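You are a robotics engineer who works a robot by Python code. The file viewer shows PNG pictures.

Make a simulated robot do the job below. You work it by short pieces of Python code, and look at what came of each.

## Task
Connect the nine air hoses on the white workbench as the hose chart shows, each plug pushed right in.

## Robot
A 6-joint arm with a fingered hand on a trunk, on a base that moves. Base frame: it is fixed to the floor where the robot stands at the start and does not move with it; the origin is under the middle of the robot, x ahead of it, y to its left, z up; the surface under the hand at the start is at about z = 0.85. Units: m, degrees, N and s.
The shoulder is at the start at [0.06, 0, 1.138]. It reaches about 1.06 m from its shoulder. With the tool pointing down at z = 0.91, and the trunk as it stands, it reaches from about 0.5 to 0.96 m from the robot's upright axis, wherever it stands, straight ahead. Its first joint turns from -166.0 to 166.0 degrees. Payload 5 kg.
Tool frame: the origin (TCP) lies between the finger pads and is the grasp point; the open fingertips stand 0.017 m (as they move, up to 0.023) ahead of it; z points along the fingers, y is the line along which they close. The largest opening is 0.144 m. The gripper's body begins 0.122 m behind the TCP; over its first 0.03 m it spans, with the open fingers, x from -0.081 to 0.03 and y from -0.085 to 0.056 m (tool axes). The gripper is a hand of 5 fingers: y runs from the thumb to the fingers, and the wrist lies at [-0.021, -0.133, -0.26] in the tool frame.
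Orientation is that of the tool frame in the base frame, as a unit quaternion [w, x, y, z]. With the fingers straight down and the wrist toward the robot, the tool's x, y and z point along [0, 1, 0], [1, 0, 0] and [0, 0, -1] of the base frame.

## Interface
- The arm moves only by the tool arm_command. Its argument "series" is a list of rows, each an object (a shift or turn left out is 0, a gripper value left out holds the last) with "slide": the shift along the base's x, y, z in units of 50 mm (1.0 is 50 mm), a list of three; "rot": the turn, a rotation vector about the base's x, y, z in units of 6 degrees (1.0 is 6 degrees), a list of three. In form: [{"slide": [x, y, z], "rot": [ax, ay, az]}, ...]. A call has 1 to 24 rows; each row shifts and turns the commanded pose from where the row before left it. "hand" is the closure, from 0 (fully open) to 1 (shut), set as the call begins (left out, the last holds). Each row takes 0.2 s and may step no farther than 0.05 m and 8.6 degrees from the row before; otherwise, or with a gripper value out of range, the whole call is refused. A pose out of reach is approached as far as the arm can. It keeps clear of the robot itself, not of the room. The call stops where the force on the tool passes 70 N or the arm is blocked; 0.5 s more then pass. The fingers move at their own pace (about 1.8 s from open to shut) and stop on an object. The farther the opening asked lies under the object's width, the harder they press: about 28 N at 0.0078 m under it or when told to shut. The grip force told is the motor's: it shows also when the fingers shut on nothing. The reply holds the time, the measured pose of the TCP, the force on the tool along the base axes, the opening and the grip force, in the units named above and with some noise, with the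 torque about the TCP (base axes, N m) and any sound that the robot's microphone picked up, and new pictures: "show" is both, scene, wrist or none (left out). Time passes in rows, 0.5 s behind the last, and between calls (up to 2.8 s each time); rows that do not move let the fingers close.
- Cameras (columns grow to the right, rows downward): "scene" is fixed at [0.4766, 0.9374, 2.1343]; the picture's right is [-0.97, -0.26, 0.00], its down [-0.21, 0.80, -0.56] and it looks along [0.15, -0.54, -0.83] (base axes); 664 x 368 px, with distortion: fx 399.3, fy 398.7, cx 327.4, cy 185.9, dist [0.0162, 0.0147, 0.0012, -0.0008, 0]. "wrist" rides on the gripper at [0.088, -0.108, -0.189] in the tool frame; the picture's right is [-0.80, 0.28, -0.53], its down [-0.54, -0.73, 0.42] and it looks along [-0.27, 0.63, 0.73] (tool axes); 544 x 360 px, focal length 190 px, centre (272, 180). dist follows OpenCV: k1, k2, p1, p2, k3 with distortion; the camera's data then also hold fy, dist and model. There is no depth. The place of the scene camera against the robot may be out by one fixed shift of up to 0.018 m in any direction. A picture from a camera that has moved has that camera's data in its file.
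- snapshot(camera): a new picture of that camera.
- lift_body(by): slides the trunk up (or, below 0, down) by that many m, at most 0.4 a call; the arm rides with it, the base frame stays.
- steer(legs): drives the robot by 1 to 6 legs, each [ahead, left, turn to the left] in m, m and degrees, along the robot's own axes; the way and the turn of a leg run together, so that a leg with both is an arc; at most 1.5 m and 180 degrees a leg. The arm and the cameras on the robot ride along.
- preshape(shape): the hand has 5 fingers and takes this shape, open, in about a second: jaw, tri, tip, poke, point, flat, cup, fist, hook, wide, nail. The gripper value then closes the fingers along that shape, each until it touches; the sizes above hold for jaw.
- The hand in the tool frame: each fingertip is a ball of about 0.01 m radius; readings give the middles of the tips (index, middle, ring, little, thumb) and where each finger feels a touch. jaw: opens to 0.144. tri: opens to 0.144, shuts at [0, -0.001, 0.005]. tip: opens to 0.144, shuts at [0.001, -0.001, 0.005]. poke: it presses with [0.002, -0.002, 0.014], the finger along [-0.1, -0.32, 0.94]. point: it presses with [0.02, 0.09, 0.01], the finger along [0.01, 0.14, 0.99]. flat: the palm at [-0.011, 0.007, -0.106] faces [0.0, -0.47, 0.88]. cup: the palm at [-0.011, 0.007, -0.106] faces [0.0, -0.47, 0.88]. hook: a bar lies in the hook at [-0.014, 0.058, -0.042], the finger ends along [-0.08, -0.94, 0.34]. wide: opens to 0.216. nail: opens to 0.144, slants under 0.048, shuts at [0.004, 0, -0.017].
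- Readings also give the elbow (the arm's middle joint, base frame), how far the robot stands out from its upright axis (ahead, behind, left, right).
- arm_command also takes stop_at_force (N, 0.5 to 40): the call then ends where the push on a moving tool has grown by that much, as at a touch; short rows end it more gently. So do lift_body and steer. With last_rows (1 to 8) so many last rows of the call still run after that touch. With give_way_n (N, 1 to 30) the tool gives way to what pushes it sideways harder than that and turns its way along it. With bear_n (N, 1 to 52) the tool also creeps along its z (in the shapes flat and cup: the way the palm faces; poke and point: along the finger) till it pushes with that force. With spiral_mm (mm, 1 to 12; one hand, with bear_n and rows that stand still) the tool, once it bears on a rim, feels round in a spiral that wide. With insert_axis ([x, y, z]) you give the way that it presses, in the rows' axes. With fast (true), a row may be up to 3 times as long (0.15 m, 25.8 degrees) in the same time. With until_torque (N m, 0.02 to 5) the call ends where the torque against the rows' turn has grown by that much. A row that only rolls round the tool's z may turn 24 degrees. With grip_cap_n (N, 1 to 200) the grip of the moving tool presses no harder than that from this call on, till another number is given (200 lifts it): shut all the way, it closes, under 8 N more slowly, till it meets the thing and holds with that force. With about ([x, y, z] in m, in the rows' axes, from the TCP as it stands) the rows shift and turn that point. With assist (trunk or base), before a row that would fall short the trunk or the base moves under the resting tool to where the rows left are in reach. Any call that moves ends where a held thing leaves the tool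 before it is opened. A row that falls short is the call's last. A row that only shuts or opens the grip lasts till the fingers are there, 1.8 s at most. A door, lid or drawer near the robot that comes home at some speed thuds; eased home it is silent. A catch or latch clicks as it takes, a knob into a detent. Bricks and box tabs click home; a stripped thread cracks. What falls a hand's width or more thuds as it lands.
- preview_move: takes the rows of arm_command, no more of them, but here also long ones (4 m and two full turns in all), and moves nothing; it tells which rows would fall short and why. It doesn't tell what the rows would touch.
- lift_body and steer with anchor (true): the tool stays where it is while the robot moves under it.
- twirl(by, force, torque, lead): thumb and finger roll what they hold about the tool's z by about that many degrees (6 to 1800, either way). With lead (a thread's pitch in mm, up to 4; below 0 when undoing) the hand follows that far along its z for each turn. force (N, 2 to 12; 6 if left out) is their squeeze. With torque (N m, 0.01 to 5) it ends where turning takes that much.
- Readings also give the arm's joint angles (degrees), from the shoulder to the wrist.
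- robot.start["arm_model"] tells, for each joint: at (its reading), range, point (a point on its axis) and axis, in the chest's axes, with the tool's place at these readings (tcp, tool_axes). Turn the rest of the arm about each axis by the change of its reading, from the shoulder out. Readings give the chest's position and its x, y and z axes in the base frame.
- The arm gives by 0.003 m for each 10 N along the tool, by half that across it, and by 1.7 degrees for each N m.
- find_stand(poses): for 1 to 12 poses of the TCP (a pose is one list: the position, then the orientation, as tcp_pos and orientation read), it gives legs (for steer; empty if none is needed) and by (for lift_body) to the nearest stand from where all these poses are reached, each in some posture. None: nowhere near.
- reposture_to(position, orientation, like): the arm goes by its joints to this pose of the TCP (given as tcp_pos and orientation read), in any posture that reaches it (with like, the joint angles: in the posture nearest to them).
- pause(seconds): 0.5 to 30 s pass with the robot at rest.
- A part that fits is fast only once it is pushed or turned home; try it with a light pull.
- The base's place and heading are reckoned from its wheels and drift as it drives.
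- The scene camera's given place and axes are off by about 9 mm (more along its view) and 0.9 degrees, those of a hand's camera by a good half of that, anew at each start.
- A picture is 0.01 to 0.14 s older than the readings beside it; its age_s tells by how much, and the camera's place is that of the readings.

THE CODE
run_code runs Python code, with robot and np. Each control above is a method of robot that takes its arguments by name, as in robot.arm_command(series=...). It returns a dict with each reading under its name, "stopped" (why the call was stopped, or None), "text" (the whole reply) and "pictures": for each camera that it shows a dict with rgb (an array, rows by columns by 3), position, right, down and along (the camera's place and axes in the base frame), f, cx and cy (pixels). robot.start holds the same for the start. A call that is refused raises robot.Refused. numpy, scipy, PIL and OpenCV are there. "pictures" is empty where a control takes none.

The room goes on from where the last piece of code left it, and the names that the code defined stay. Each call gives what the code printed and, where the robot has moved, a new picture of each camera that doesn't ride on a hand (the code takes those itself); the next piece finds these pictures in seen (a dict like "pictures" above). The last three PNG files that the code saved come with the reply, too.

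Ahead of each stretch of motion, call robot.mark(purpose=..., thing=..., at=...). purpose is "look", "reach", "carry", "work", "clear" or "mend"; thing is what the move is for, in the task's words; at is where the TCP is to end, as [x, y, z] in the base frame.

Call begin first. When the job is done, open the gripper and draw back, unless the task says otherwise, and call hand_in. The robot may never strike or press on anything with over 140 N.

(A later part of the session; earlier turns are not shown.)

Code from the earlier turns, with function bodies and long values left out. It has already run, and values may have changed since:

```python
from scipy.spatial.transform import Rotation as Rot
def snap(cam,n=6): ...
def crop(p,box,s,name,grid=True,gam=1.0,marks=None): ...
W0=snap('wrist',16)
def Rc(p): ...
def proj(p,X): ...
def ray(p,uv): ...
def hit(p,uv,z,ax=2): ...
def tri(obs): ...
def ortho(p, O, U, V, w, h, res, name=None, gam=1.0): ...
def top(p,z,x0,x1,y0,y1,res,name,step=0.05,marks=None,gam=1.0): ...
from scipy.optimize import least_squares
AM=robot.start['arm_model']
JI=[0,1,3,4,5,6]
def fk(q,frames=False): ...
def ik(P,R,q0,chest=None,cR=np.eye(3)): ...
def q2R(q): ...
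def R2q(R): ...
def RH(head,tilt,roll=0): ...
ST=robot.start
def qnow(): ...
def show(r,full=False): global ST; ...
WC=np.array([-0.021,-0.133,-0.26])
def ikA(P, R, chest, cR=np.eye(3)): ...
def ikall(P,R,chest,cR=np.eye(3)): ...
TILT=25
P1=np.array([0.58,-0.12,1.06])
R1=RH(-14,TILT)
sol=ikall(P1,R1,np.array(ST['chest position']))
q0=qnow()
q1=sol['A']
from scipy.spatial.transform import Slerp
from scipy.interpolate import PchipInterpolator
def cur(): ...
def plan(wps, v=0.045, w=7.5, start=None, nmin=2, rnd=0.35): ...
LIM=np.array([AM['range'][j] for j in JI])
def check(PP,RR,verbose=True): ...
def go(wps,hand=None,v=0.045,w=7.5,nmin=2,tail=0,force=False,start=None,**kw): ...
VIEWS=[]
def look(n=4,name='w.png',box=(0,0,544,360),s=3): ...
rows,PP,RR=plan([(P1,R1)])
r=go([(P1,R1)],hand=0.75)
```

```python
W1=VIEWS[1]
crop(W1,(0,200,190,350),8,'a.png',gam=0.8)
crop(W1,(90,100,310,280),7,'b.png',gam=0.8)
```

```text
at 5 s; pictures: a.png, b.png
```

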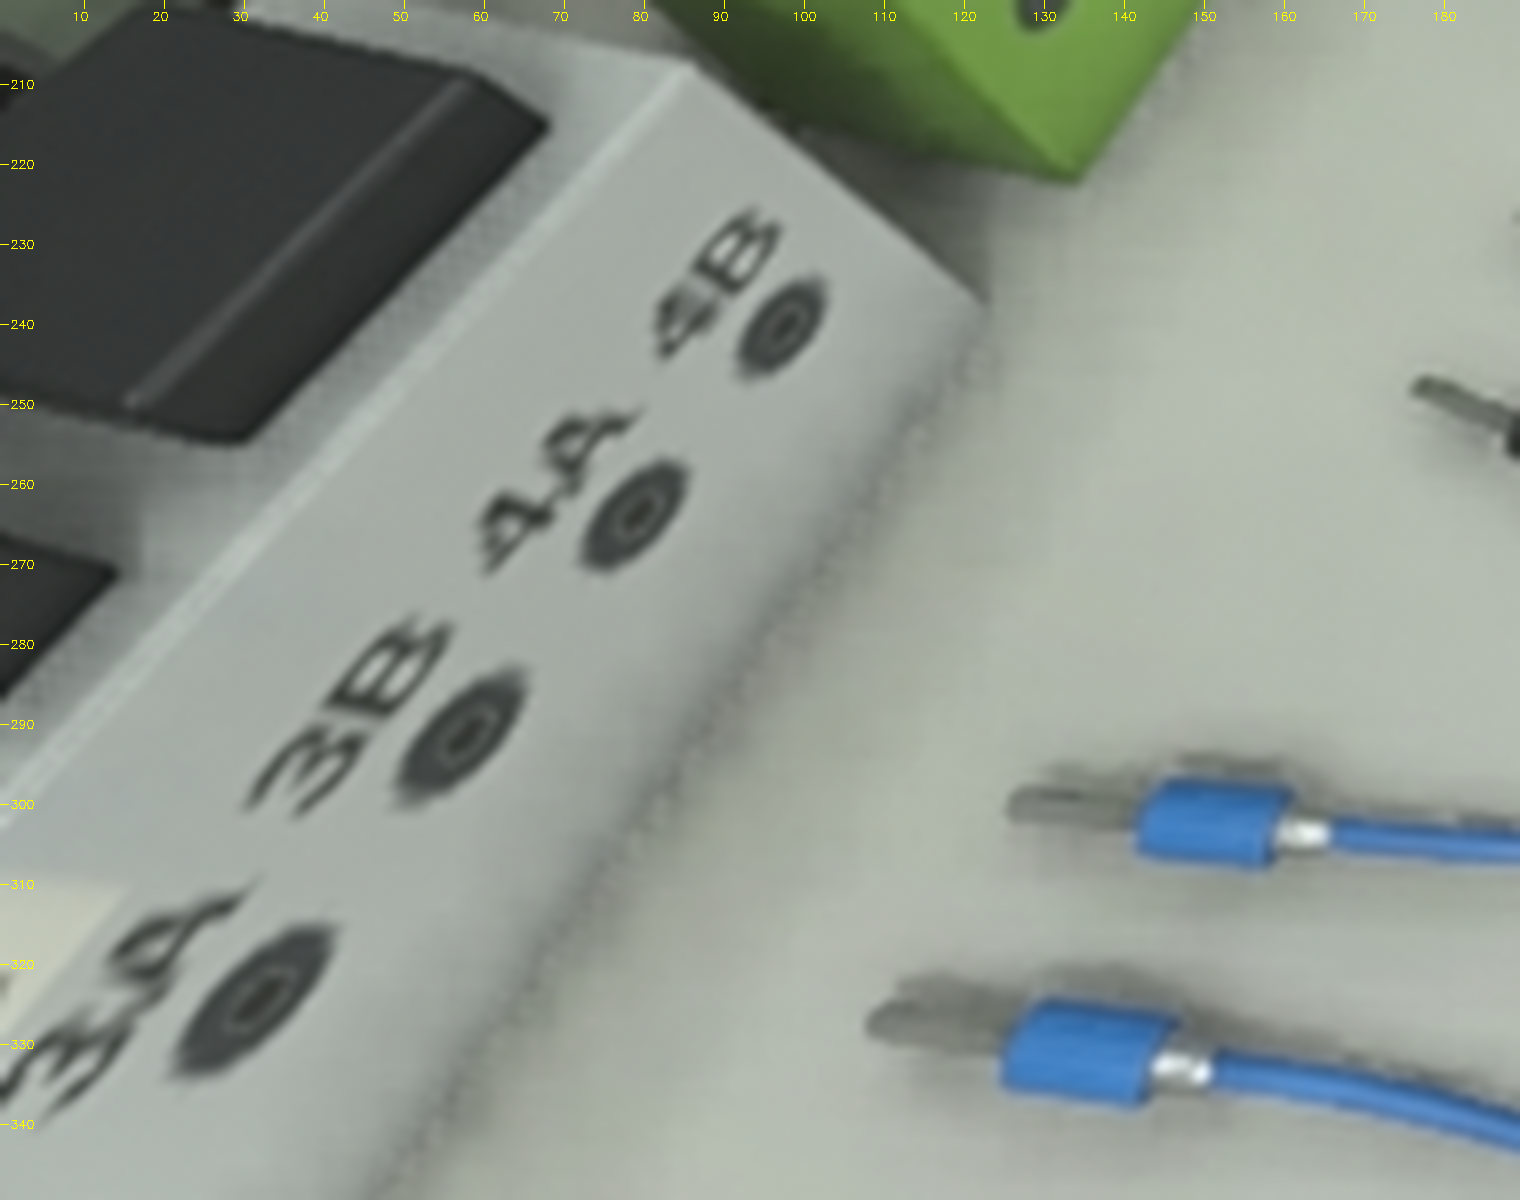

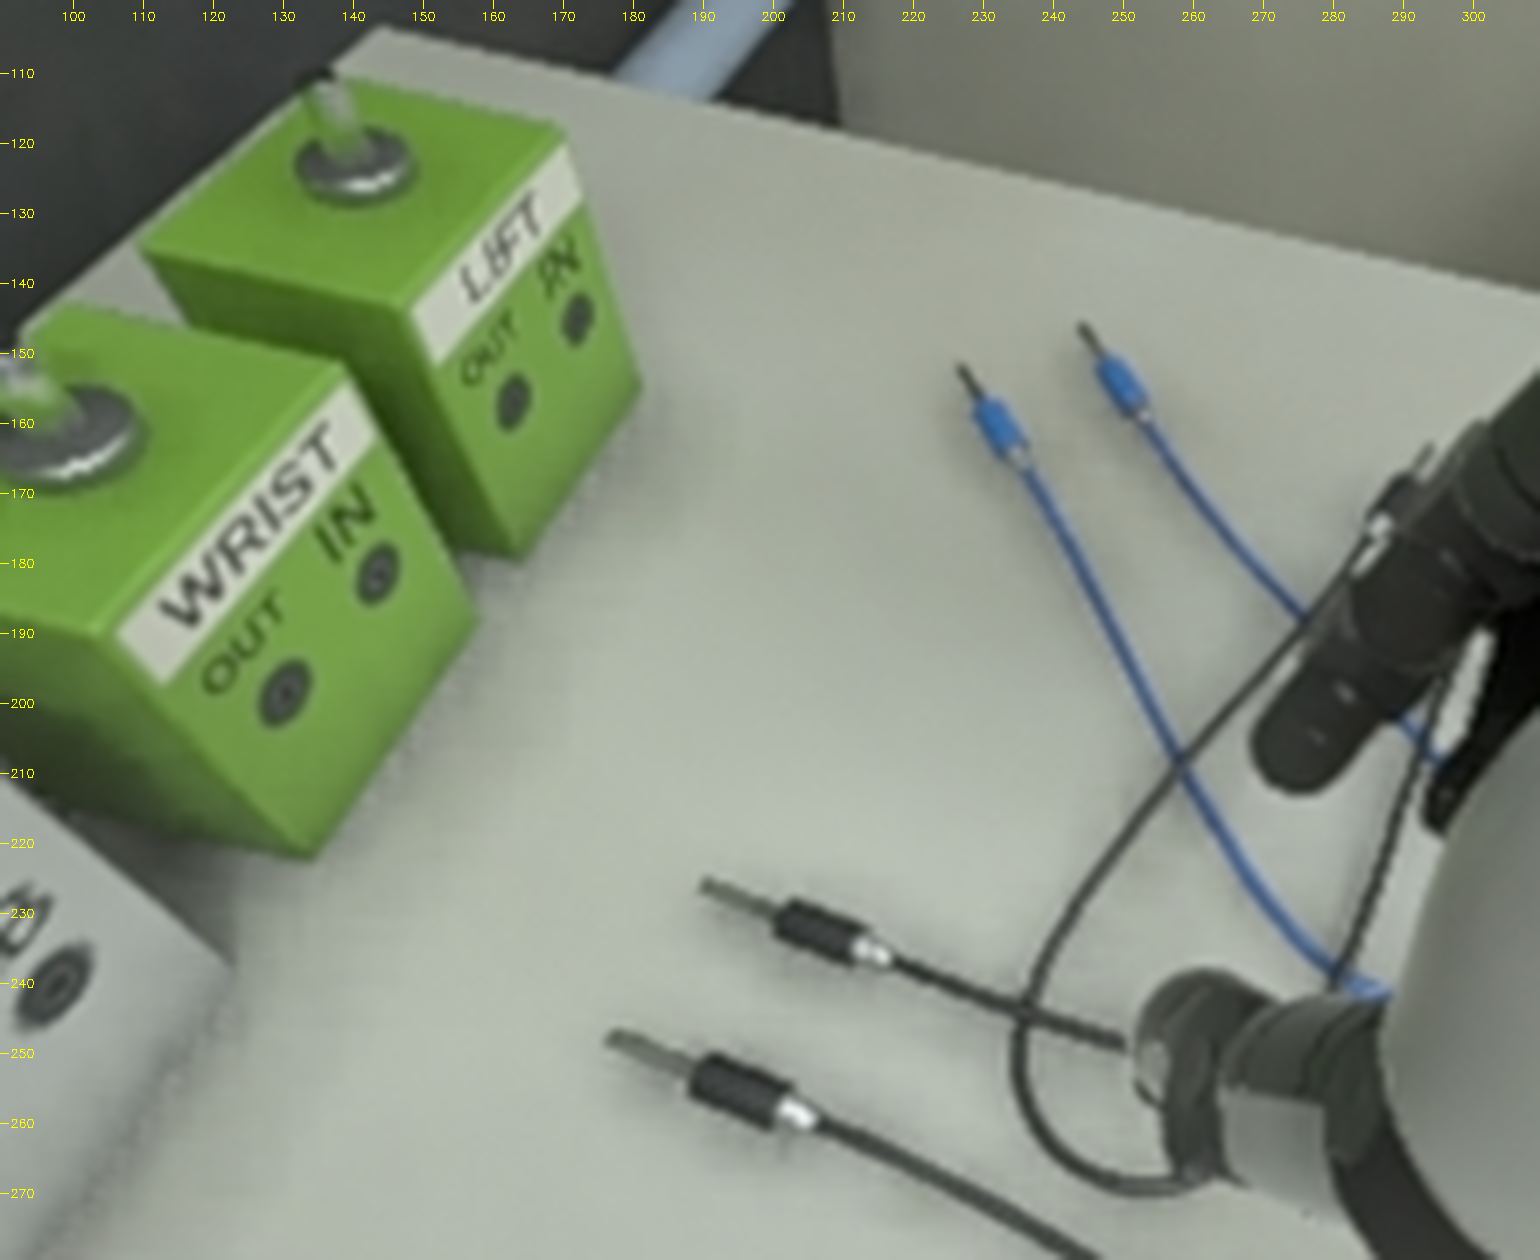

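```python
from scipy import ndimage as ndi
def gray(p): return p['rgb'].mean(2)
def blob(p,uv,r=9,ch=None):
    g=p['rgb'][...,1] if ch is None else p['rgb'][...,ch]
    s=6;x0,y0=int(round(uv[0]))-r,int(round(uv[1]))-r
    xs=x0+np.arange(0,2*r*s+1)/s;ys=y0+np.arange(0,2*r*s+1)/s
    X,Y=np.meshgrid(xs,ys);a=ndi.map_coordinates(g,[Y,X],order=3,mode='nearest')
    d=np.hypot(X-uv[0],Y-uv[1]);lo=np.percentile(a[d<max(1.5,r*0.25)],30);hi=np.percentile(a,70)
    m=ndi.binary_fill_holes(a<(lo+hi)/2);lab,n=ndi.label(m)
    i=np.argmin(np.where(m,d,1e9));l=lab.flat[i];mm=lab==l
    return np.array([X[mm].mean(),Y[mm].mean()]),mm.sum()/s/s
OBS=[] # (view index or 'S', name, uv, sigma)
for nm,uv,r in [('3A',(31.5,324.5),14),('3B',(57,291.5),12),('4A',(79,264),10),('4B',(97,240.5),9),('WO',(130.2,198.5),7),('WI',(143.5,181.5),6),('LO',(162.7,157),6),('LI',(172,145),5)]:
    c,a=blob(W1,uv,r);print(nm,c,a);OBS.append((1,nm,c,0.2))
for nm,uv in [('LJI',(90.5,11.3)),('RJO',(113.5,30.5)),('RJI',(126.2,41.5)),('P',(150.3,61.8)),('1A',(160.4,70)),('1B',(170.3,78.5)),('2A',(180,86.8)),('2B',(189.6,95)),('3A',(199,102.6)),('3B',(208,110.2)),('4A',(217,117.7)),('4B',(225.6,125.4)),('WO',(244.8,141.4)),('WI',(254,149.2)),('LO',(269.8,162.4))]:
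    c,a=blob(W0,uv,5,0 if 'J' in nm else 1);print(nm,c,a);OBS.append((0,nm,c,0.25))
Wb=snap('scene',12);S1=Wb
for nm in ['3A','3B','4A','4B','WO','WI','LO']:
    print(nm,*tri([(VIEWS[o[0]],o[2]) for o in OBS if o[1]==nm]))
for nm,a,b in [('h1a',(177.2,129.8),(135.2,331)),('h1b',(186.8,138),(151,302.3)),('h2a',(201.3,162),(195.3,255.5)),('h2b',(213.2,172),(206.6,232.7)),('h4a',(265,209),(232,160.3)),('h4b',(269.3,225),(249.9,154.8))]:
    print(nm,*tri([(W0,a),(W1,b)]))
```

```text
3A [ 31.268  324.6095] 187.16666666666666
3B [ 57.1732 291.6146] 141.13888888888889
4A [ 78.7785 264.0178] 109.19444444444444
4B [ 97.2205 240.5314] 85.5
WO [130.1393 198.6153] 51.416666666666664
WI [143.5122 181.5394] 40.666666666666664
LO [162.8203 156.9876] 28.472222222222225
LI [172.0575 145.0755] 23.25
LJI [90.5147 11.5044] 23.305555555555557
RJO [113.5367  30.8965] 22.805555555555557
RJI [126.2779  41.6382] 20.47222222222222
P [150.2508  61.8009] 19.86111111111111
1A [160.4271  70.3771] 18.416666666666668
1B [170.3472  78.7965] 17.72222222222222
2A [180.1459  86.9806] 17.13888888888889
2B [189.6468  95.0491] 16.583333333333332
3A [198.9459 102.864 ] 16.166666666666668
3B [208.035 110.49 ] 15.75
4A [216.9286 117.9819] 13.805555555555555
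4B [225.6618 125.3481] 14.138888888888888
WO [244.8087 141.4627] 13.166666666666666
WI [254.0745 149.3579] 12.805555555555555
LO [269.9102 162.5984] 12.472222222222221
3A [ 0.8753 -0.005   0.904 ] [array([-0.2, -0.3]), array([-0.1,  0. ])]
3B [ 0.8703 -0.0436  0.9046] [array([-0.2, -0.2]), array([-0.1,  0. ])]
4A [ 0.8656 -0.0821  0.9047] [array([-0.1, -0.1]), array([-0.1,  0. ])]
4B [ 0.8609 -0.1206  0.9048] [array([-0.1, -0.1]), array([-0.1,  0. ])]
WO [ 0.8508 -0.208   0.9046] [array([-0.1, -0.1]), array([-0.1,  0. ])]
WI [ 0.8448 -0.252   0.9053] [array([-0.,  0.]), array([-0.,  0.])]
LO [ 0.8354 -0.3289  0.9058] [array([-0., -0.]), array([-0.,  0.])]
h1a [ 0.7628 -0.0046  0.8531] [array([-0.1,  0. ]), array([-0.1, -0.2])]
h1b [ 0.7556 -0.0435  0.8536] [array([-0.1,  0. ]), array([-0.1, -0.2])]
h2a [ 0.7065 -0.1267  0.8524] [array([-0.1,  0. ]), array([-0.1, -0.1])]
h2b [ 0.6972 -0.1759  0.8534] [array([-0.1,  0. ]), array([-0.1, -0.2])]
h4a [ 0.6825 -0.3978  0.8536] [array([ 0.3, -0.1]), array([0.2, 0.3])]
h4b [ 0.6355 -0.4334  0.8527] [array([-0.1,  0. ]), array([-0.1, -0.1])]
at 5 s; pictures: none, as the robot has not moved
```

```python
CAMP=np.array([0.088,-0.108,-0.189])
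# nominal camera in the tool frame from readings
for V in VIEWS:
    P=np.array(V['st']['tcp_pos']);R=q2R(np.array(V['st']['orientation'])/np.linalg.norm(V['st']['orientation']))
    print(R.T@(V['position']-P),(Rc(V)@R).ravel())
def tipsW(V):
    P=np.array(V['st']['tcp_pos']);R=q2R(V['st']['orientation'])
    return P+np.array(V['st']['fingertips'])@R.T
def circ(V,X,r):
    d=X-V['position'];d/=np.linalg.norm(d);a=np.cross(d,[0,0,1]);a/=np.linalg.norm(a);b=np.cross(d,a)
    t=np.linspace(0,2*np.pi,16,endpoint=False)
    return proj(V,X+r*(np.outer(np.cos(t),a)+np.outer(np.sin(t),b)))
T=tipsW(W1);print(proj(W1,T))
crop(W1,(235,180,320,290),11,'a.png',gam=0.6,marks=np.r_[circ(W1,T[0],0.01),circ(W1,T[4],0.01),proj(W1,T[[0,4]])])
T=tipsW(W0)
crop(W0,(215,140,330,335),6,'b.png',gam=0.6,marks=np.r_[circ(W0,T[0],0.01),circ(W0,T[1],0.01),circ(W0,T[2],0.01),circ(W0,T[4],0.01),proj(W0,T[[0,1,2,4]])])
```

```text
[ 0.0868 -0.108  -0.1871] [-0.7969  0.2862 -0.532  -0.5434 -0.7243  0.4245 -0.2638  0.6273  0.7327]
[ 0.0871 -0.1087 -0.1874] [-0.796   0.2832 -0.535  -0.5423 -0.7261  0.4225 -0.2688  0.6264  0.7317]
[[275.2675 202.4144]
 [318.3399 211.6644]
 [345.1166 223.9717]
 [365.8481 232.9886]
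 [261.9501 243.7652]]
at 5 s; pictures: a.png, b.png
```

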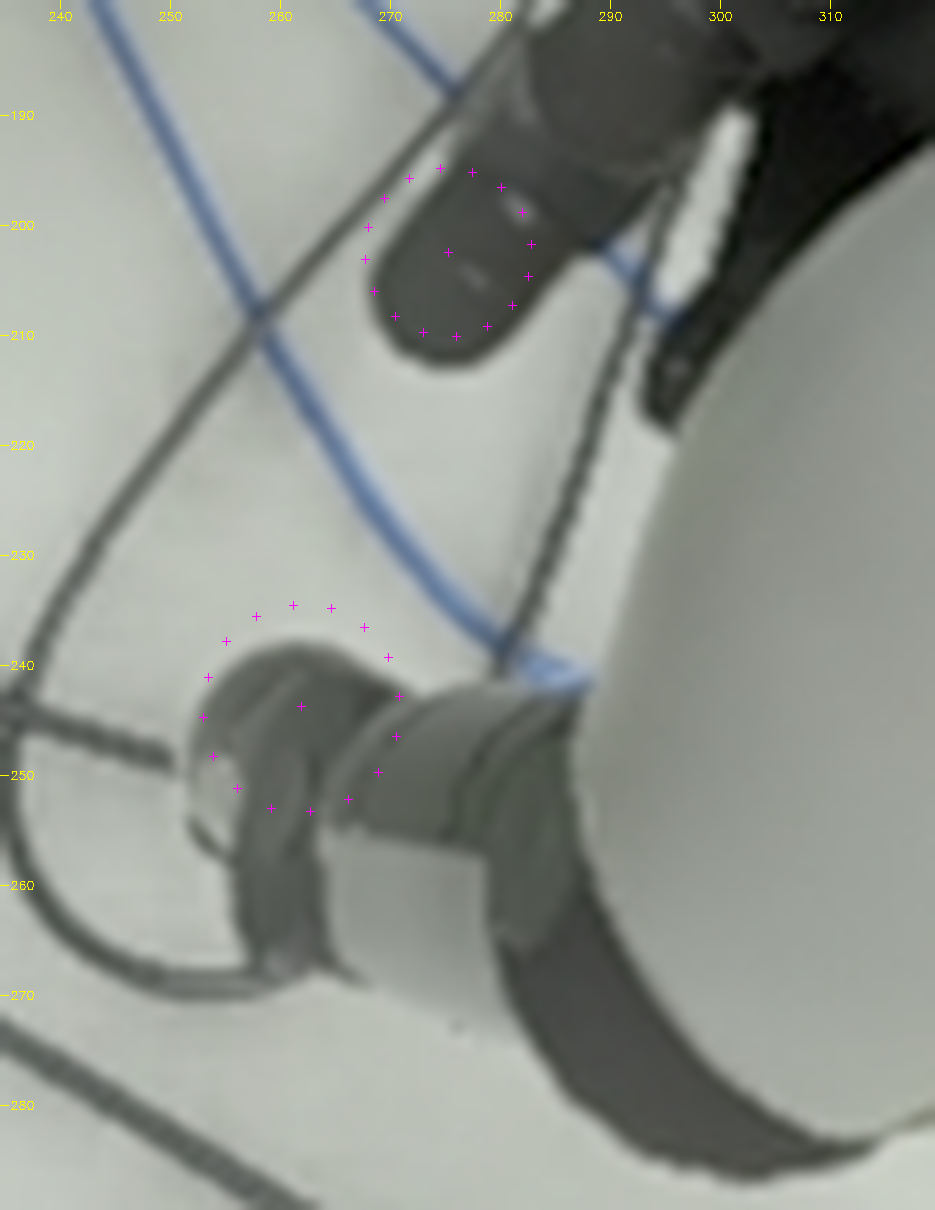

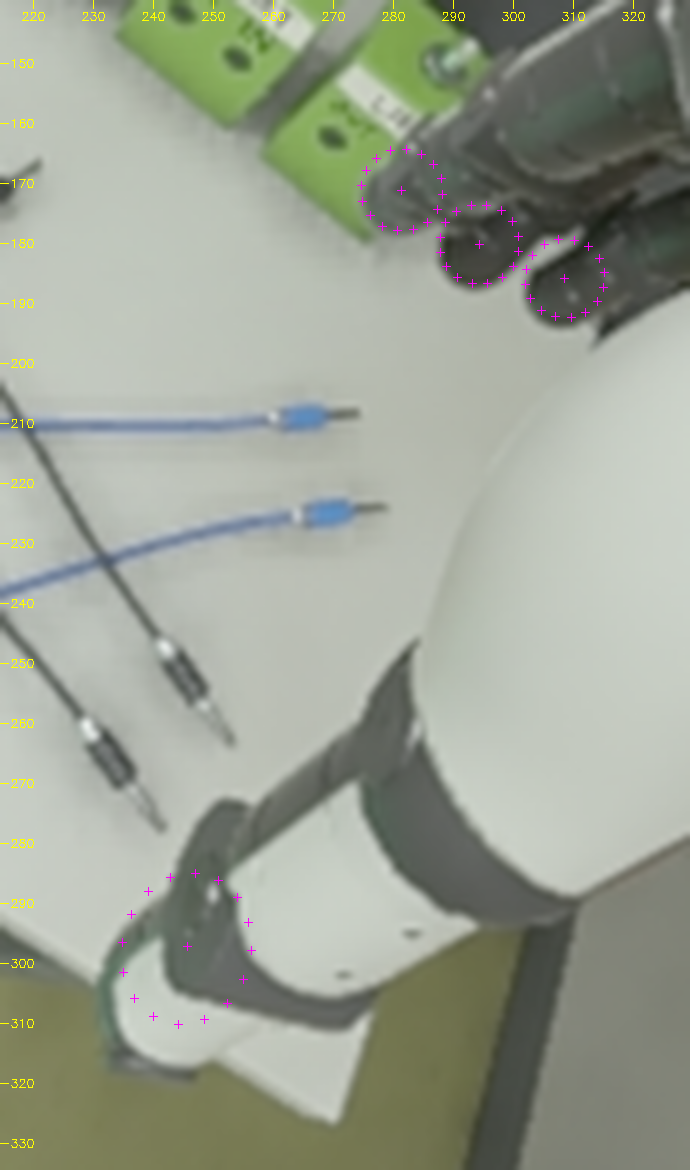

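```python
CT=np.array([0.0003,-0.001,0.005])
def tcp_for(C,R): return np.array(C)-R@CT
a=hit(W1,(176.3,247.6),0.853);b=hit(W1,(205.5,259.5),0.853);print(a,b,np.linalg.norm(a-b),np.degrees(np.arctan2(*(a-b)[[1,0]])))
h=np.degrees(np.arctan2(*(a-b)[[1,0]]))
R=RH(h,TILT)
r=go([(tcp_for([0.700,-0.1255,0.900],R),R)],hand=0.78)
W=look(name='a.png');crop(W,(200,170,330,300),9,'b.png',gam=0.7);print(r['fingertips'])
```

```text
[ 0.7475 -0.1379  0.853 ] [ 0.6845 -0.1207  0.853 ] 0.06526073788845121 -15.235380412961549
ik ok True rows 6 end [ -4.  36. 101. -75.  61. 143.] maxstep 6.3
t 6.8 tcp [0.6963, -0.1264, 0.9064] F [-0.6, 0.3, -0.9] T [-0.03, 0.04, 0.01] w 0.0341 gf 0.1 stop None {}
view 2
[[-0.0001, 0.0251, 0.0059], [-0.0116, -0.0048, -0.0667], [-0.0348, -0.0099, -0.0788], [-0.0506, -0.0117, -0.0883], [-0.0004, -0.0272, 0.004]]
at 7 s; pictures: scene, a.png, b.png
```

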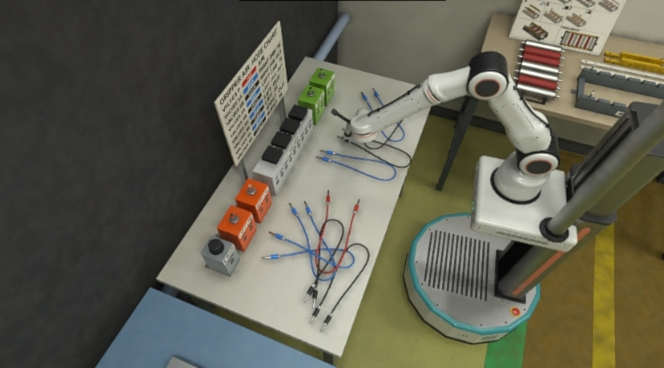

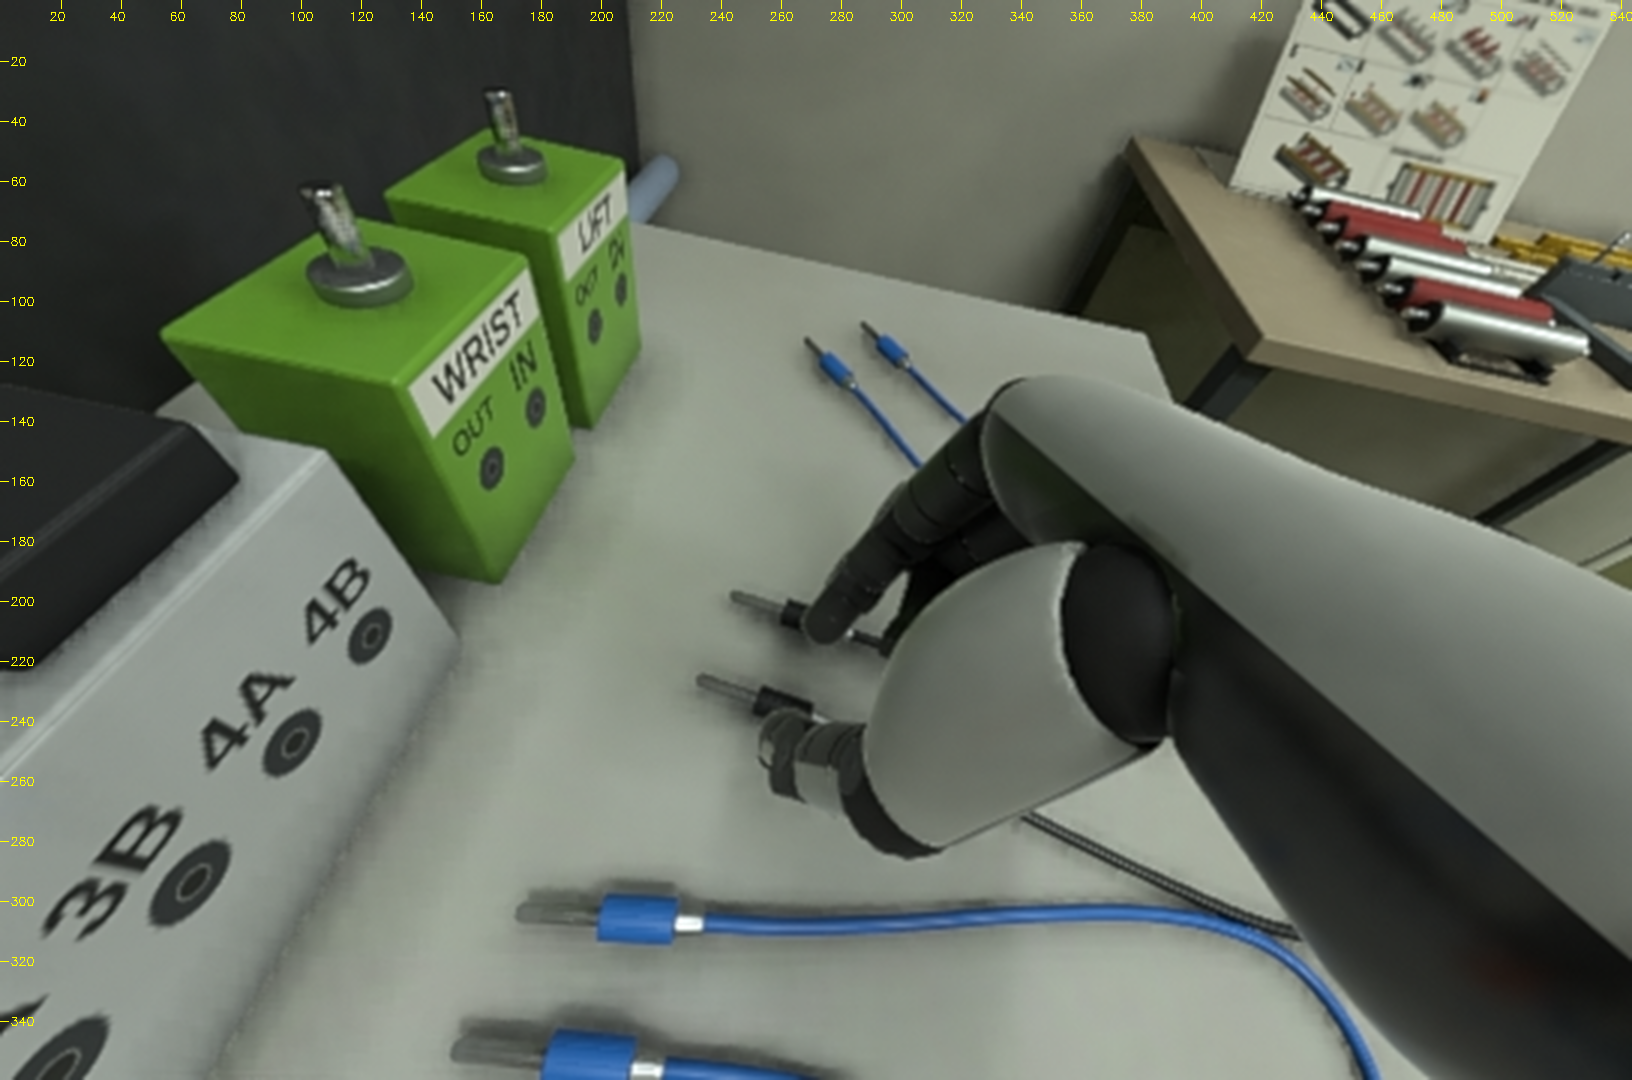

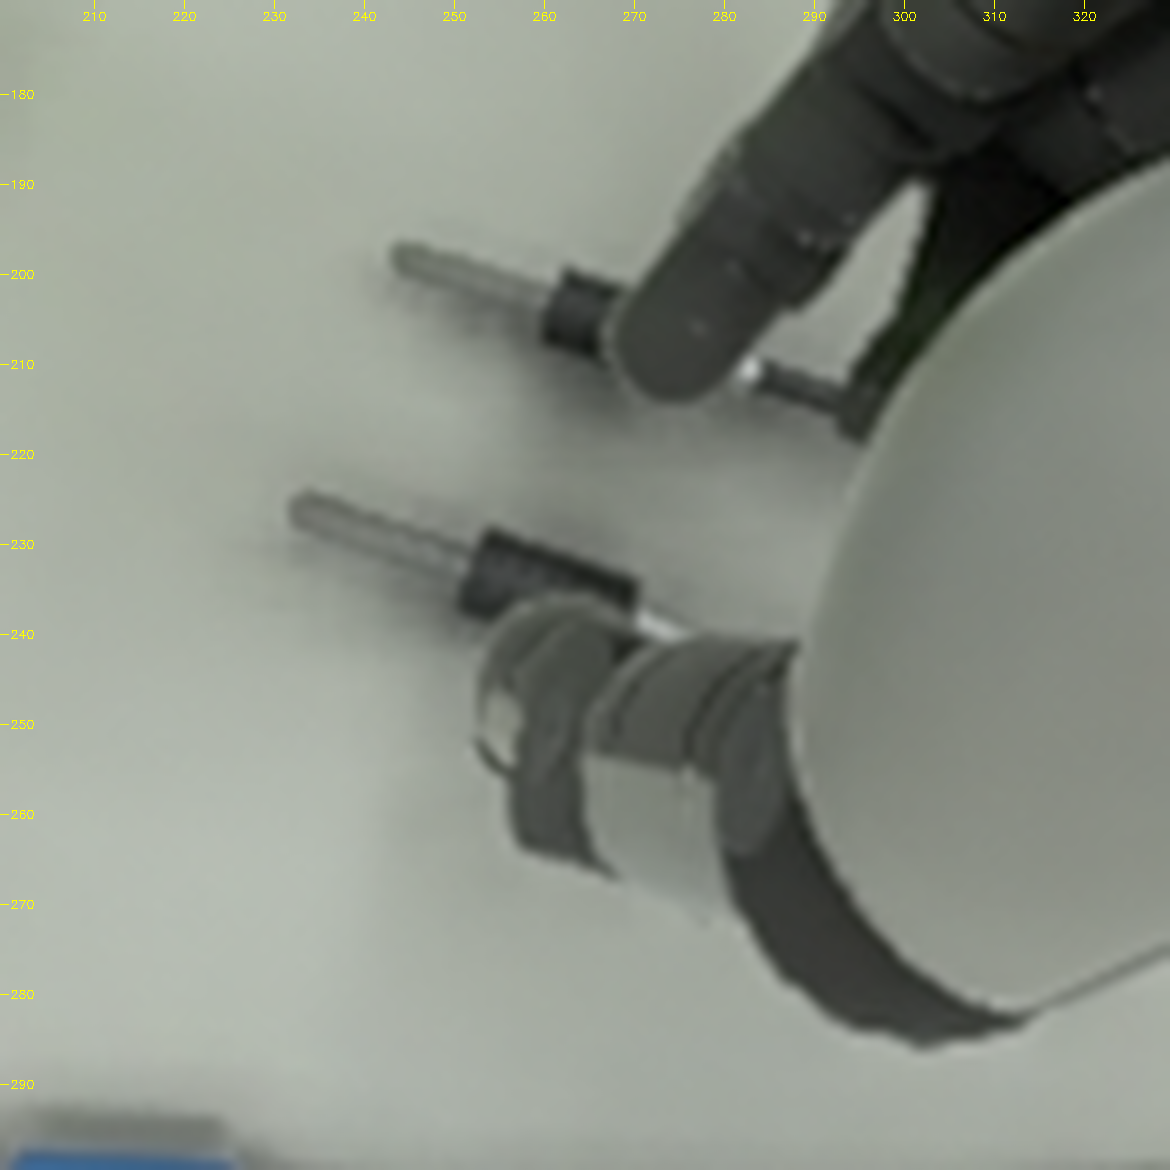

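```python
W2=VIEWS[2]
for nm,uv,r in [('3B',(63,294),18),('4A',(97,247),14),('4B',(123,211),12),('WO',(163.5,155.5),9),('WI',(178,135.5),8),('LO',(198,108),7),('LI',(206.5,96),7)]:
    c,a=blob(W2,uv,r);print(nm,c,a);OBS.append((2,nm,c,0.2))
def cblob(p,uv,r=8,kind='blue'):
    a=p['rgb'];g={'blue':a[...,2]-a[...,0],'red':a[...,0]-a[...,1],'black':-a[...,1]}[kind]
    s=6;x0,y0=int(round(uv[0]))-r,int(round(uv[1]))-r
    X,Y=np.meshgrid(x0+np.arange(0,2*r*s+1)/s,y0+np.arange(0,2*r*s+1)/s);v=ndi.map_coordinates(g,[Y,X],order=3,mode='nearest')
    d=np.hypot(X-uv[0],Y-uv[1]);hi=np.median(v[d<max(1.5,r*0.25)]);lo=np.median(v)
    m=v>(lo+hi)/2;m=ndi.binary_opening(m,iterations=max(2,int(r*0.7)));lab,n=ndi.label(m)
    l=lab.flat[np.argmin(np.where(m,d,1e9))];mm=lab==l
    return np.array([X[mm].mean(),Y[mm].mean()])
for v,nm,uv,r,k in [(0,'h1a',(177.2,129.8),7,'blue'),(0,'h1b',(186.8,138),7,'blue'),(0,'h4a',(265,209),7,'blue'),(0,'h4b',(269.3,225),7,'blue'),(0,'h2a',(201.3,162),7,'black'),(0,'h2b',(213.2,172),7,'black'),
   (1,'h1a',(135.2,331),16,'blue'),(1,'h1b',(151,302.3),14,'blue'),(1,'h4a',(232,160.3),7,'blue'),(1,'h4b',(249.9,154.8),7,'blue'),(1,'h2a',(195.3,255.5),11,'black'),(1,'h2b',(206.6,232.7),10,'black'),
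   (2,'h1b',(212,306),19,'blue'),(2,'h4a',(278,122),9,'blue'),(2,'h4b',(297,116),9,'blue')]:
    c=cblob(VIEWS[v],uv,r,k);print(v,nm,c-uv);OBS.append((v,nm,c,0.3))
def camfix(V,x):
    # x: translation (camera axes, mm), rotation (deg), f scale
    R=Rc(V);p=dict(V);p['position']=V['position']+R.T@x[:3]/1000
    Rn=Rot.from_rotvec(x[3:6],degrees=True).as_matrix()@R
    p['right'],p['down'],p['along']=Rn
    return p
CW=np.zeros(6);PTS={}
def BA(obs,usetips=True,verbose=True):
    names=sorted({o[1] for o in obs if sum(q[1]==o[1] for q in obs)>=2})
    obs=[o for o in obs if o[1] in names]
    X0=np.array([tri([(VIEWS[o[0]],o[2]) for o in obs if o[1]==n])[0] for n in names])
    def f(x):
        X=x[6:].reshape(-1,3)/1000;C={v:camfix(VIEWS[v],x[:6]) for v in {o[0] for o in obs}}
        res=[(proj(C[o[0]],X[names.index(o[1])])[0]-o[2])/o[3] for o in obs]
        return np.r_[np.ravel(res),x[:3]/4,x[3:6]/0.4]
    s=least_squares(f,np.r_[np.zeros(6),X0.ravel()*1000])
    cov=np.linalg.inv(s.jac.T@s.jac)
    if verbose: print('cam',s.x[:6],'sd',np.sqrt(np.diag(cov))[:6],'rms',np.sqrt(np.mean(s.fun**2)))
    return s.x[:6],{n:s.x[6+3*i:9+3*i]/1000 for i,n in enumerate(names)}
CW,PTS=BA(OBS)
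for n in PTS: print(n,PTS[n])
for V in (W1,W2):
    C=camfix(V,CW);print(proj(C,tipsW(V)[[0,4]]))
C=camfix(W2,CW)
top(C,PTS['h1b'][2],0.70,0.82,-0.07,0.0,0.0001,'a.png',step=0.01)
```

```text
3B [ 62.8382 294.0466] 435.4444444444444
4A [ 96.8951 247.1911] 278.72222222222223
4B [122.8142 211.5226] 188.61111111111111
WO [163.4217 155.6677] 88.52777777777777
WI [178.0753 135.3671] 66.25
LO [197.7894 108.2406] 40.22222222222222
LI [206.5841  96.0005] 30.777777777777775
0 h1a [ 0.2493 -0.1867]
0 h1b [ 0.0439 -0.0664]
0 h4a [0.3163 0.0813]
0 h4b [0.2713 0.0631]
0 h2a [0.6692 0.2041]
0 h2b [0.3665 0.3186]
1 h1a [-0.3699  0.2694]
1 h1b [-0.3705  0.2389]
1 h4a [ 0.1628 -0.1622]
1 h4b [-0.1308 -0.7127]
1 h2a [-1.2608 -0.6441]
1 h2b [-1.0034 -0.3155]
2 h1b [-0.1288  0.1907]
2 h4a [-0.2259 -0.2079]
2 h4b [-0.5083 -0.3842]
cam [ 3.3611 -5.6862  3.9672  0.2346  0.2884  0.2725] sd [1.5659 2.1792 3.4703 0.1736 0.12   0.1698] rms 0.37632309035877787
3A [ 0.8654 -0.0087  0.9143]
3B [ 0.8607 -0.0462  0.9146]
4A [ 0.856  -0.0837  0.9152]
4B [ 0.8517 -0.1213  0.9151]
LI [ 0.8249 -0.3693  0.9131]
LO [ 0.8291 -0.3251  0.914 ]
WI [ 0.8375 -0.2497  0.9144]
WO [ 0.8424 -0.2064  0.9145]
h1a [ 0.7561 -0.0084  0.8653]
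h1b [ 0.7483 -0.0462  0.8674]
h2a [ 0.7052 -0.1297  0.8603]
h2b [ 0.6959 -0.1776  0.8603]
h4a [ 0.6807 -0.3947  0.8628]
h4b [ 0.6356 -0.4304  0.8624]
[[273.5589 206.3686]
 [259.3404 249.2002]]
[[272.3315 208.4188]
 [259.7861 246.6884]]
at 7 s; pictures: a.png
```

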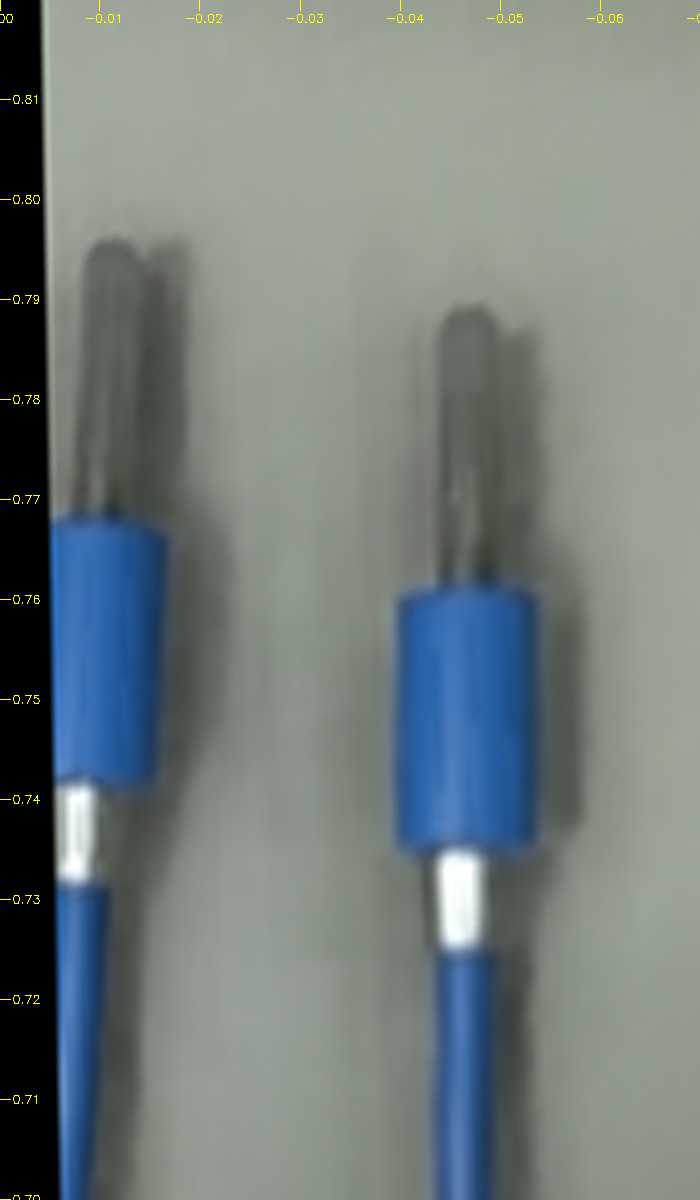

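```python
OBS=[o for o in OBS if o[1] not in('h2a','h2b')]
TIPOBS=[(1,0,(274.9,206.0)),(2,0,(274.4,207.4)),(1,4,(261.5,248.0)),(2,4,(262.0,245.5))]
ZT=None
def BA(obs,verbose=True):
    names=sorted({o[1] for o in obs if sum(q[1]==o[1] for q in obs)>=2})
    obs=[o for o in obs if o[1] in names]
    vs=sorted({o[0] for o in obs}|{t[0] for t in TIPOBS});nv=len(vs)
    X0=np.array([tri([(VIEWS[o[0]],o[2]) for o in obs if o[1]==n])[0] for n in names])
    ov=np.array([o[0] for o in obs]);oi=np.array([names.index(o[1]) for o in obs]);ouv=np.array([o[2] for o in obs]);osg=np.array([o[3] for o in obs])
    TW={v:tipsW(VIEWS[v]) for v in vs}
    def f(x):
        dv=x[6:6+6*nv].reshape(nv,6);X=x[6+6*nv:].reshape(-1,3)/1000
        res=[]
        for k,v in enumerate(vs):
            C=camfix(VIEWS[v],x[:6]+dv[k]);m=ov==v
            if m.any(): res.append(((proj(C,X[oi[m]])-ouv[m])/osg[m,None]).ravel())
        for v,i,uv in TIPOBS: res.append((proj(camfix(VIEWS[v],x[:6]),TW[v][i])[0]-uv)/0.8)
        z=np.array([X[i,2] for i,n in enumerate(names) if n[0]=='h']);res.append((z-(z.mean() if ZT is None else ZT+0.007))/0.0007)
        z=np.array([X[i,2] for i,n in enumerate(names) if n[0]!='h' and n[0]!='x']);res.append((z-z.mean())/0.0005)
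        return np.r_[np.concatenate(res),x[:3]/4,x[3:6]/0.4,(dv[:,:3]/0.3).ravel(),(dv[:,3:]/0.08).ravel()]
    s=least_squares(f,np.r_[np.zeros(6+6*nv),X0.ravel()*1000])
    cov=np.linalg.inv(s.jac.T@s.jac)
    if verbose: print('cam',s.x[:6],'sd',np.sqrt(np.diag(cov))[:6],'rms',np.sqrt(np.mean(s.fun**2)))
    o=6+6*nv
    return s.x[:6],{n:s.x[o+3*i:o+3+3*i]/1000 for i,n in enumerate(names)}
CW,PTS=BA(OBS)
for n in PTS: print(n,PTS[n])
zp=np.mean([PTS[n][2] for n in PTS if n[0]=='h'])
C=camfix(W2,CW)
tip=hit(C,(231.7,225.6),zp);fr=hit(C,(251.8,232.8),zp);d=(tip-fr)/np.linalg.norm(tip-fr);print(tip,fr,np.linalg.norm(tip-fr))
C1=camfix(W1,CW);a=hit(C1,(176.3,247.6),zp);b=hit(C1,(205.5,259.5),zp);print(a,b,np.degrees(np.arctan2(*(a-b)[[1,0]])),np.degrees(np.arctan2(d[1],d[0])))
h=-15.3;d=np.array([np.cos(np.radians(h)),np.sin(np.radians(h)),0])
G=fr-0.016*d;R=RH(h,TILT)
r=go([(tcp_for([G[0],G[1],zp+0.014],R),R)])
r=go([(tcp_for([G[0],G[1],zp-0.004],R),R)],v=0.002,stop_at_force=3)
print(r['text']);W=look(name=None);crop(W,(215,180,315,280),9,'b.png',gam=0.7)
print(tipsW(W)[[0,4]])
```

```text
cam [ 0.27   -3.8096  3.8025  0.0595  0.0441  0.2385] sd [0.7325 0.9943 2.305  0.1401 0.1248 0.2279] rms 0.35170216301197654
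3A [ 0.8666 -0.0084  0.9133]
3B [ 0.8624 -0.0459  0.9133]
4A [ 0.858  -0.0835  0.9133]
4B [ 0.8537 -0.1211  0.9133]
LI [ 0.8255 -0.3679  0.9132]
LO [ 0.8304 -0.3248  0.9132]
WI [ 0.839  -0.2495  0.9133]
WO [ 0.8439 -0.2061  0.9132]
h1a [ 0.7582 -0.008   0.8628]
h1b [ 0.7508 -0.046   0.8632]
h4a [ 0.6815 -0.3942  0.8627]
h4b [ 0.6362 -0.4298  0.8626]
[ 0.7443 -0.1386  0.8628] [ 0.7159 -0.1308  0.8628] 0.029386715775713206
[ 0.7433 -0.1389  0.8628] [ 0.6819 -0.1224  0.8628] -15.004820206817138 -15.328818340032493
ik ok True rows 2 end [ -4.  38. 101. -77.  60. 146.] maxstep 1.7
t 7.6 tcp [0.6968, -0.1267, 0.8796] F [0.8, -0.2, -0.3] T [-0.03, 0.01, -0.03] w 0.0341 gf 0.0 stop None {}
ik ok True rows 10 end [ -4.  40. 101. -78.  59. 148.] maxstep 0.5
t 9.8 tcp [0.6964, -0.127, 0.8689] F [-0.6, -0.2, 2.8] T [0.08, 0.0, 0.01] w 0.0312 gf 0.3 stop stopped in row 9: the force on the tool changed by as much as was asked; the commanded pose now lies on the row's line, as far along as the tool got {'touch': [None, None, None, None, [-0.0087, -0.0292, 0.0164]]}
t: 9.8
tcp_pos: [0.6964, -0.127, 0.8689]
orientation: [0.027, 0.968, -0.13, 0.213]
wrist_force: [-0.6, -0.2, 2.8]
torque: [0.08, 0.0, 0.01]
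gripper_width: 0.0312
finger_force: 0.3
shape: tip
fingertips: [[-0.0001, 0.0251, 0.0059], [-0.0116, -0.0048, -0.0667], [-0.0348, -0.0099, -0.0788], [-0.0506, -0.0117, -0.0883], [0.0003, -0.027, 0.0049]]
touch: [-, -, -, -, [-0.0087, -0.0292, 0.0164]]
joint angles: [-3.6, 39.4, 0.0, 100.6, -77.0, 59.0, 147.0]
elbow: [0.3153, 0.0171, 1.3863]
joints allow a turn about the tool's z of: [110.0, -70.0]
trunk travel left (down, up): [-0.547, 0.043]
robot x, y, heading: [-0.0032, -0.0034, 0.0]
stands out: [0.74, 0.319, 0.319, 0.319]
chest position: [0.0017, 0.0019, 1.1381]
chest axes: [[1.0, 0.0, -0.0012], [0.0, 1.0, -0.0004], [0.0012, 0.0004, 1.0]]
stopped in row 9: the force on the tool changed by as much as was asked; the commanded pose now lies on the row's line, as far along as the tool got
view 3
[[ 0.6921 -0.1518  0.8634]
 [ 0.7058 -0.1016  0.8647]]
at 10 s; pictures: scene, b.png
```

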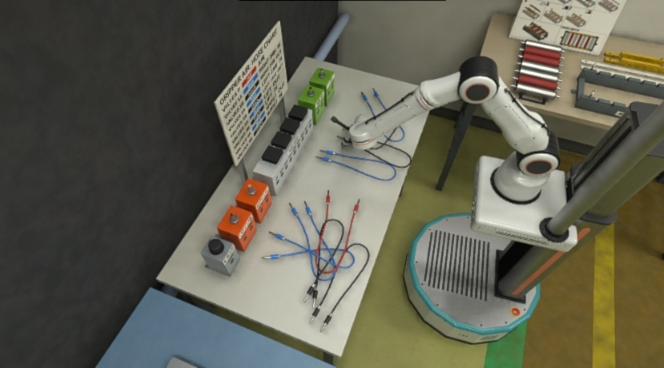

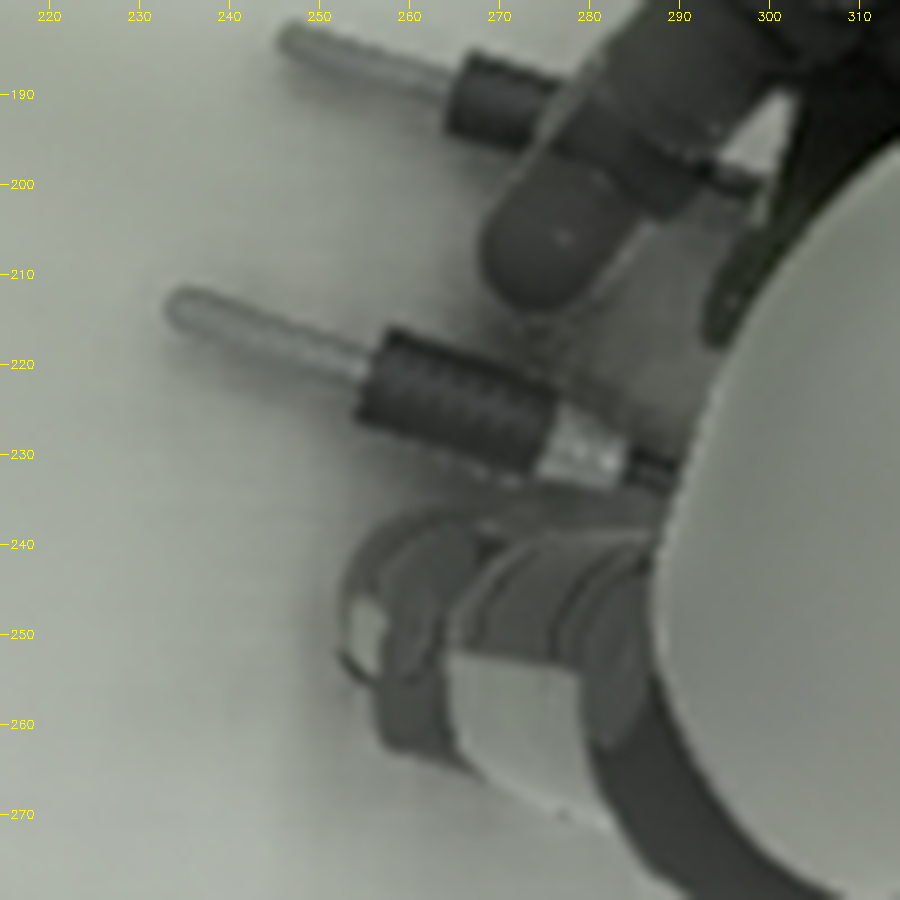

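```python
ZT=0.852
W3=VIEWS[3]
def autoports(v,names,maxd=3):
    V=VIEWS[v];C=camfix(V,CW)
    for n in names:
        uv=proj(C,PTS[n])[0]
        e=proj(C,PTS[n]+0.0085*np.array([[0,0,1],[0.12,1,0],[0.085,0.7,0.7],[0.085,0.7,-0.7]]));r=int(np.ceil(np.abs(e-uv).max()*1.15+1.5))
        if uv[0]<r or uv[1]<r or uv[0]>543-r or uv[1]>359-r: continue
        c,a=blob(V,uv,r,0 if 'J' in n else 1);print(n,np.round(c-uv,2),end=' ')
        if np.linalg.norm(c-uv)<maxd: OBS.append((v,n,c,0.25))
    print()
CW,PTS=BA(OBS)
autoports(3,['3B','4A','4B','WO','WI','LO','LI'])
CW,PTS=BA(OBS)
for n in PTS: print(n,PTS[n])
C=camfix(W3,CW);zp=ZT+0.007
tip=hit(C,(232.8,213.1),zp);fr=hit(C,(255.7,221),zp);bk=hit(C,(275.4,228.2),zp);print(tip,fr,bk,np.linalg.norm(tip-fr),np.linalg.norm(fr-bk))
P,R=cur();Rh=RH(-15.3,0)
for X in (tip,fr,bk): print(Rh.T@(X-(P+R@CT)))
```

```text
cam [ 0.2034 -3.0477  6.8956  0.1103  0.1059  0.3103] sd [0.7202 0.8644 1.2857 0.1361 0.1179 0.2238] rms 0.3847146295572276
3B [-1.91 -1.43] 4A [-1.47 -1.21] 4B [-1.22 -0.99] WO [-0.86 -0.65] WI [-0.72 -0.49] LO [-0.75 -0.24] LI [-0.69 -0.21] 
cam [ 0.3439 -2.7173  6.8974  0.067   0.1045  0.171 ] sd [0.7044 0.8234 1.1526 0.1303 0.1153 0.2128] rms 0.434797650494307
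3A [ 0.8674 -0.0096  0.9101]
3B [ 0.8632 -0.0472  0.9101]
4A [ 0.8588 -0.0849  0.9102]
4B [ 0.8544 -0.1225  0.9102]
LI [ 0.8261 -0.3697  0.9099]
LO [ 0.8309 -0.3264  0.91  ]
WI [ 0.8395 -0.251   0.9101]
WO [ 0.8445 -0.2076  0.9101]
h1a [ 0.7591 -0.0091  0.8591]
h1b [ 0.7515 -0.0472  0.8595]
h4a [ 0.6819 -0.3959  0.859 ]
h4b [ 0.6366 -0.4313  0.8589]
[ 0.7454 -0.1405  0.859 ] [ 0.7167 -0.1329  0.859 ] [ 0.6923 -0.1259  0.859 ] 0.029754802063489377 0.025375210111239832
[0.0485 0.0011 0.0055]
[0.0187 0.0014 0.0055]
[-0.0066  0.0011  0.0055]
at 10 s; pictures: none, as the robot has not moved
```

```python
P,R=cur()
dv=Rh@np.array([0.0015,0.0012,-0.0003])
r=show(robot.arm_command(series=[{'slide':list(dv/0.05)},{'slide':[0,0,0]},{'slide':[0,0,0]},{'slide':[0,0,0]}],hand=1.0),True)
W=look(name=None);crop(W,(215,180,315,280),9,'b.png',gam=0.7)
```

```text
t: 11.1
tcp_pos: [0.6996, -0.1299, 0.8689]
orientation: [0.027, 0.968, -0.131, 0.213]
wrist_force: [0.3, 0.1, 4.4]
mean force: [0.19, 0.55, 2.68]
torque: [-0.05, -0.04, -0.05]
gripper_width: 0.0066
finger_force: 11.1
shape: tip
fingertips: [[0.002, 0.0124, 0.0063], [-0.0118, -0.0054, -0.0682], [-0.0342, -0.0099, -0.0805], [-0.0519, -0.0122, -0.0886], [0.0009, -0.0142, 0.0037]]
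touch: [[0.0009, 0.0058, 0.0082], -, -, -, [0.0001, -0.0061, 0.0085]]
joint angles: [-3.4, 39.6, 0.0, 100.3, -77.1, 59.1, 146.9]
elbow: [0.3138, 0.0173, 1.3878]
joints allow a turn about the tool's z of: [110.0, -70.0]
trunk travel left (down, up): [-0.547, 0.043]
robot x, y, heading: [-0.0032, -0.0034, 0.0]
stands out: [0.742, 0.319, 0.319, 0.319]
chest position: [0.0018, 0.0018, 1.1381]
chest axes: [[1.0, -0.0001, -0.0013], [0.0001, 1.0, -0.0004], [0.0013, 0.0004, 1.0]]
view 4
at 11 s; pictures: scene, b.png
```

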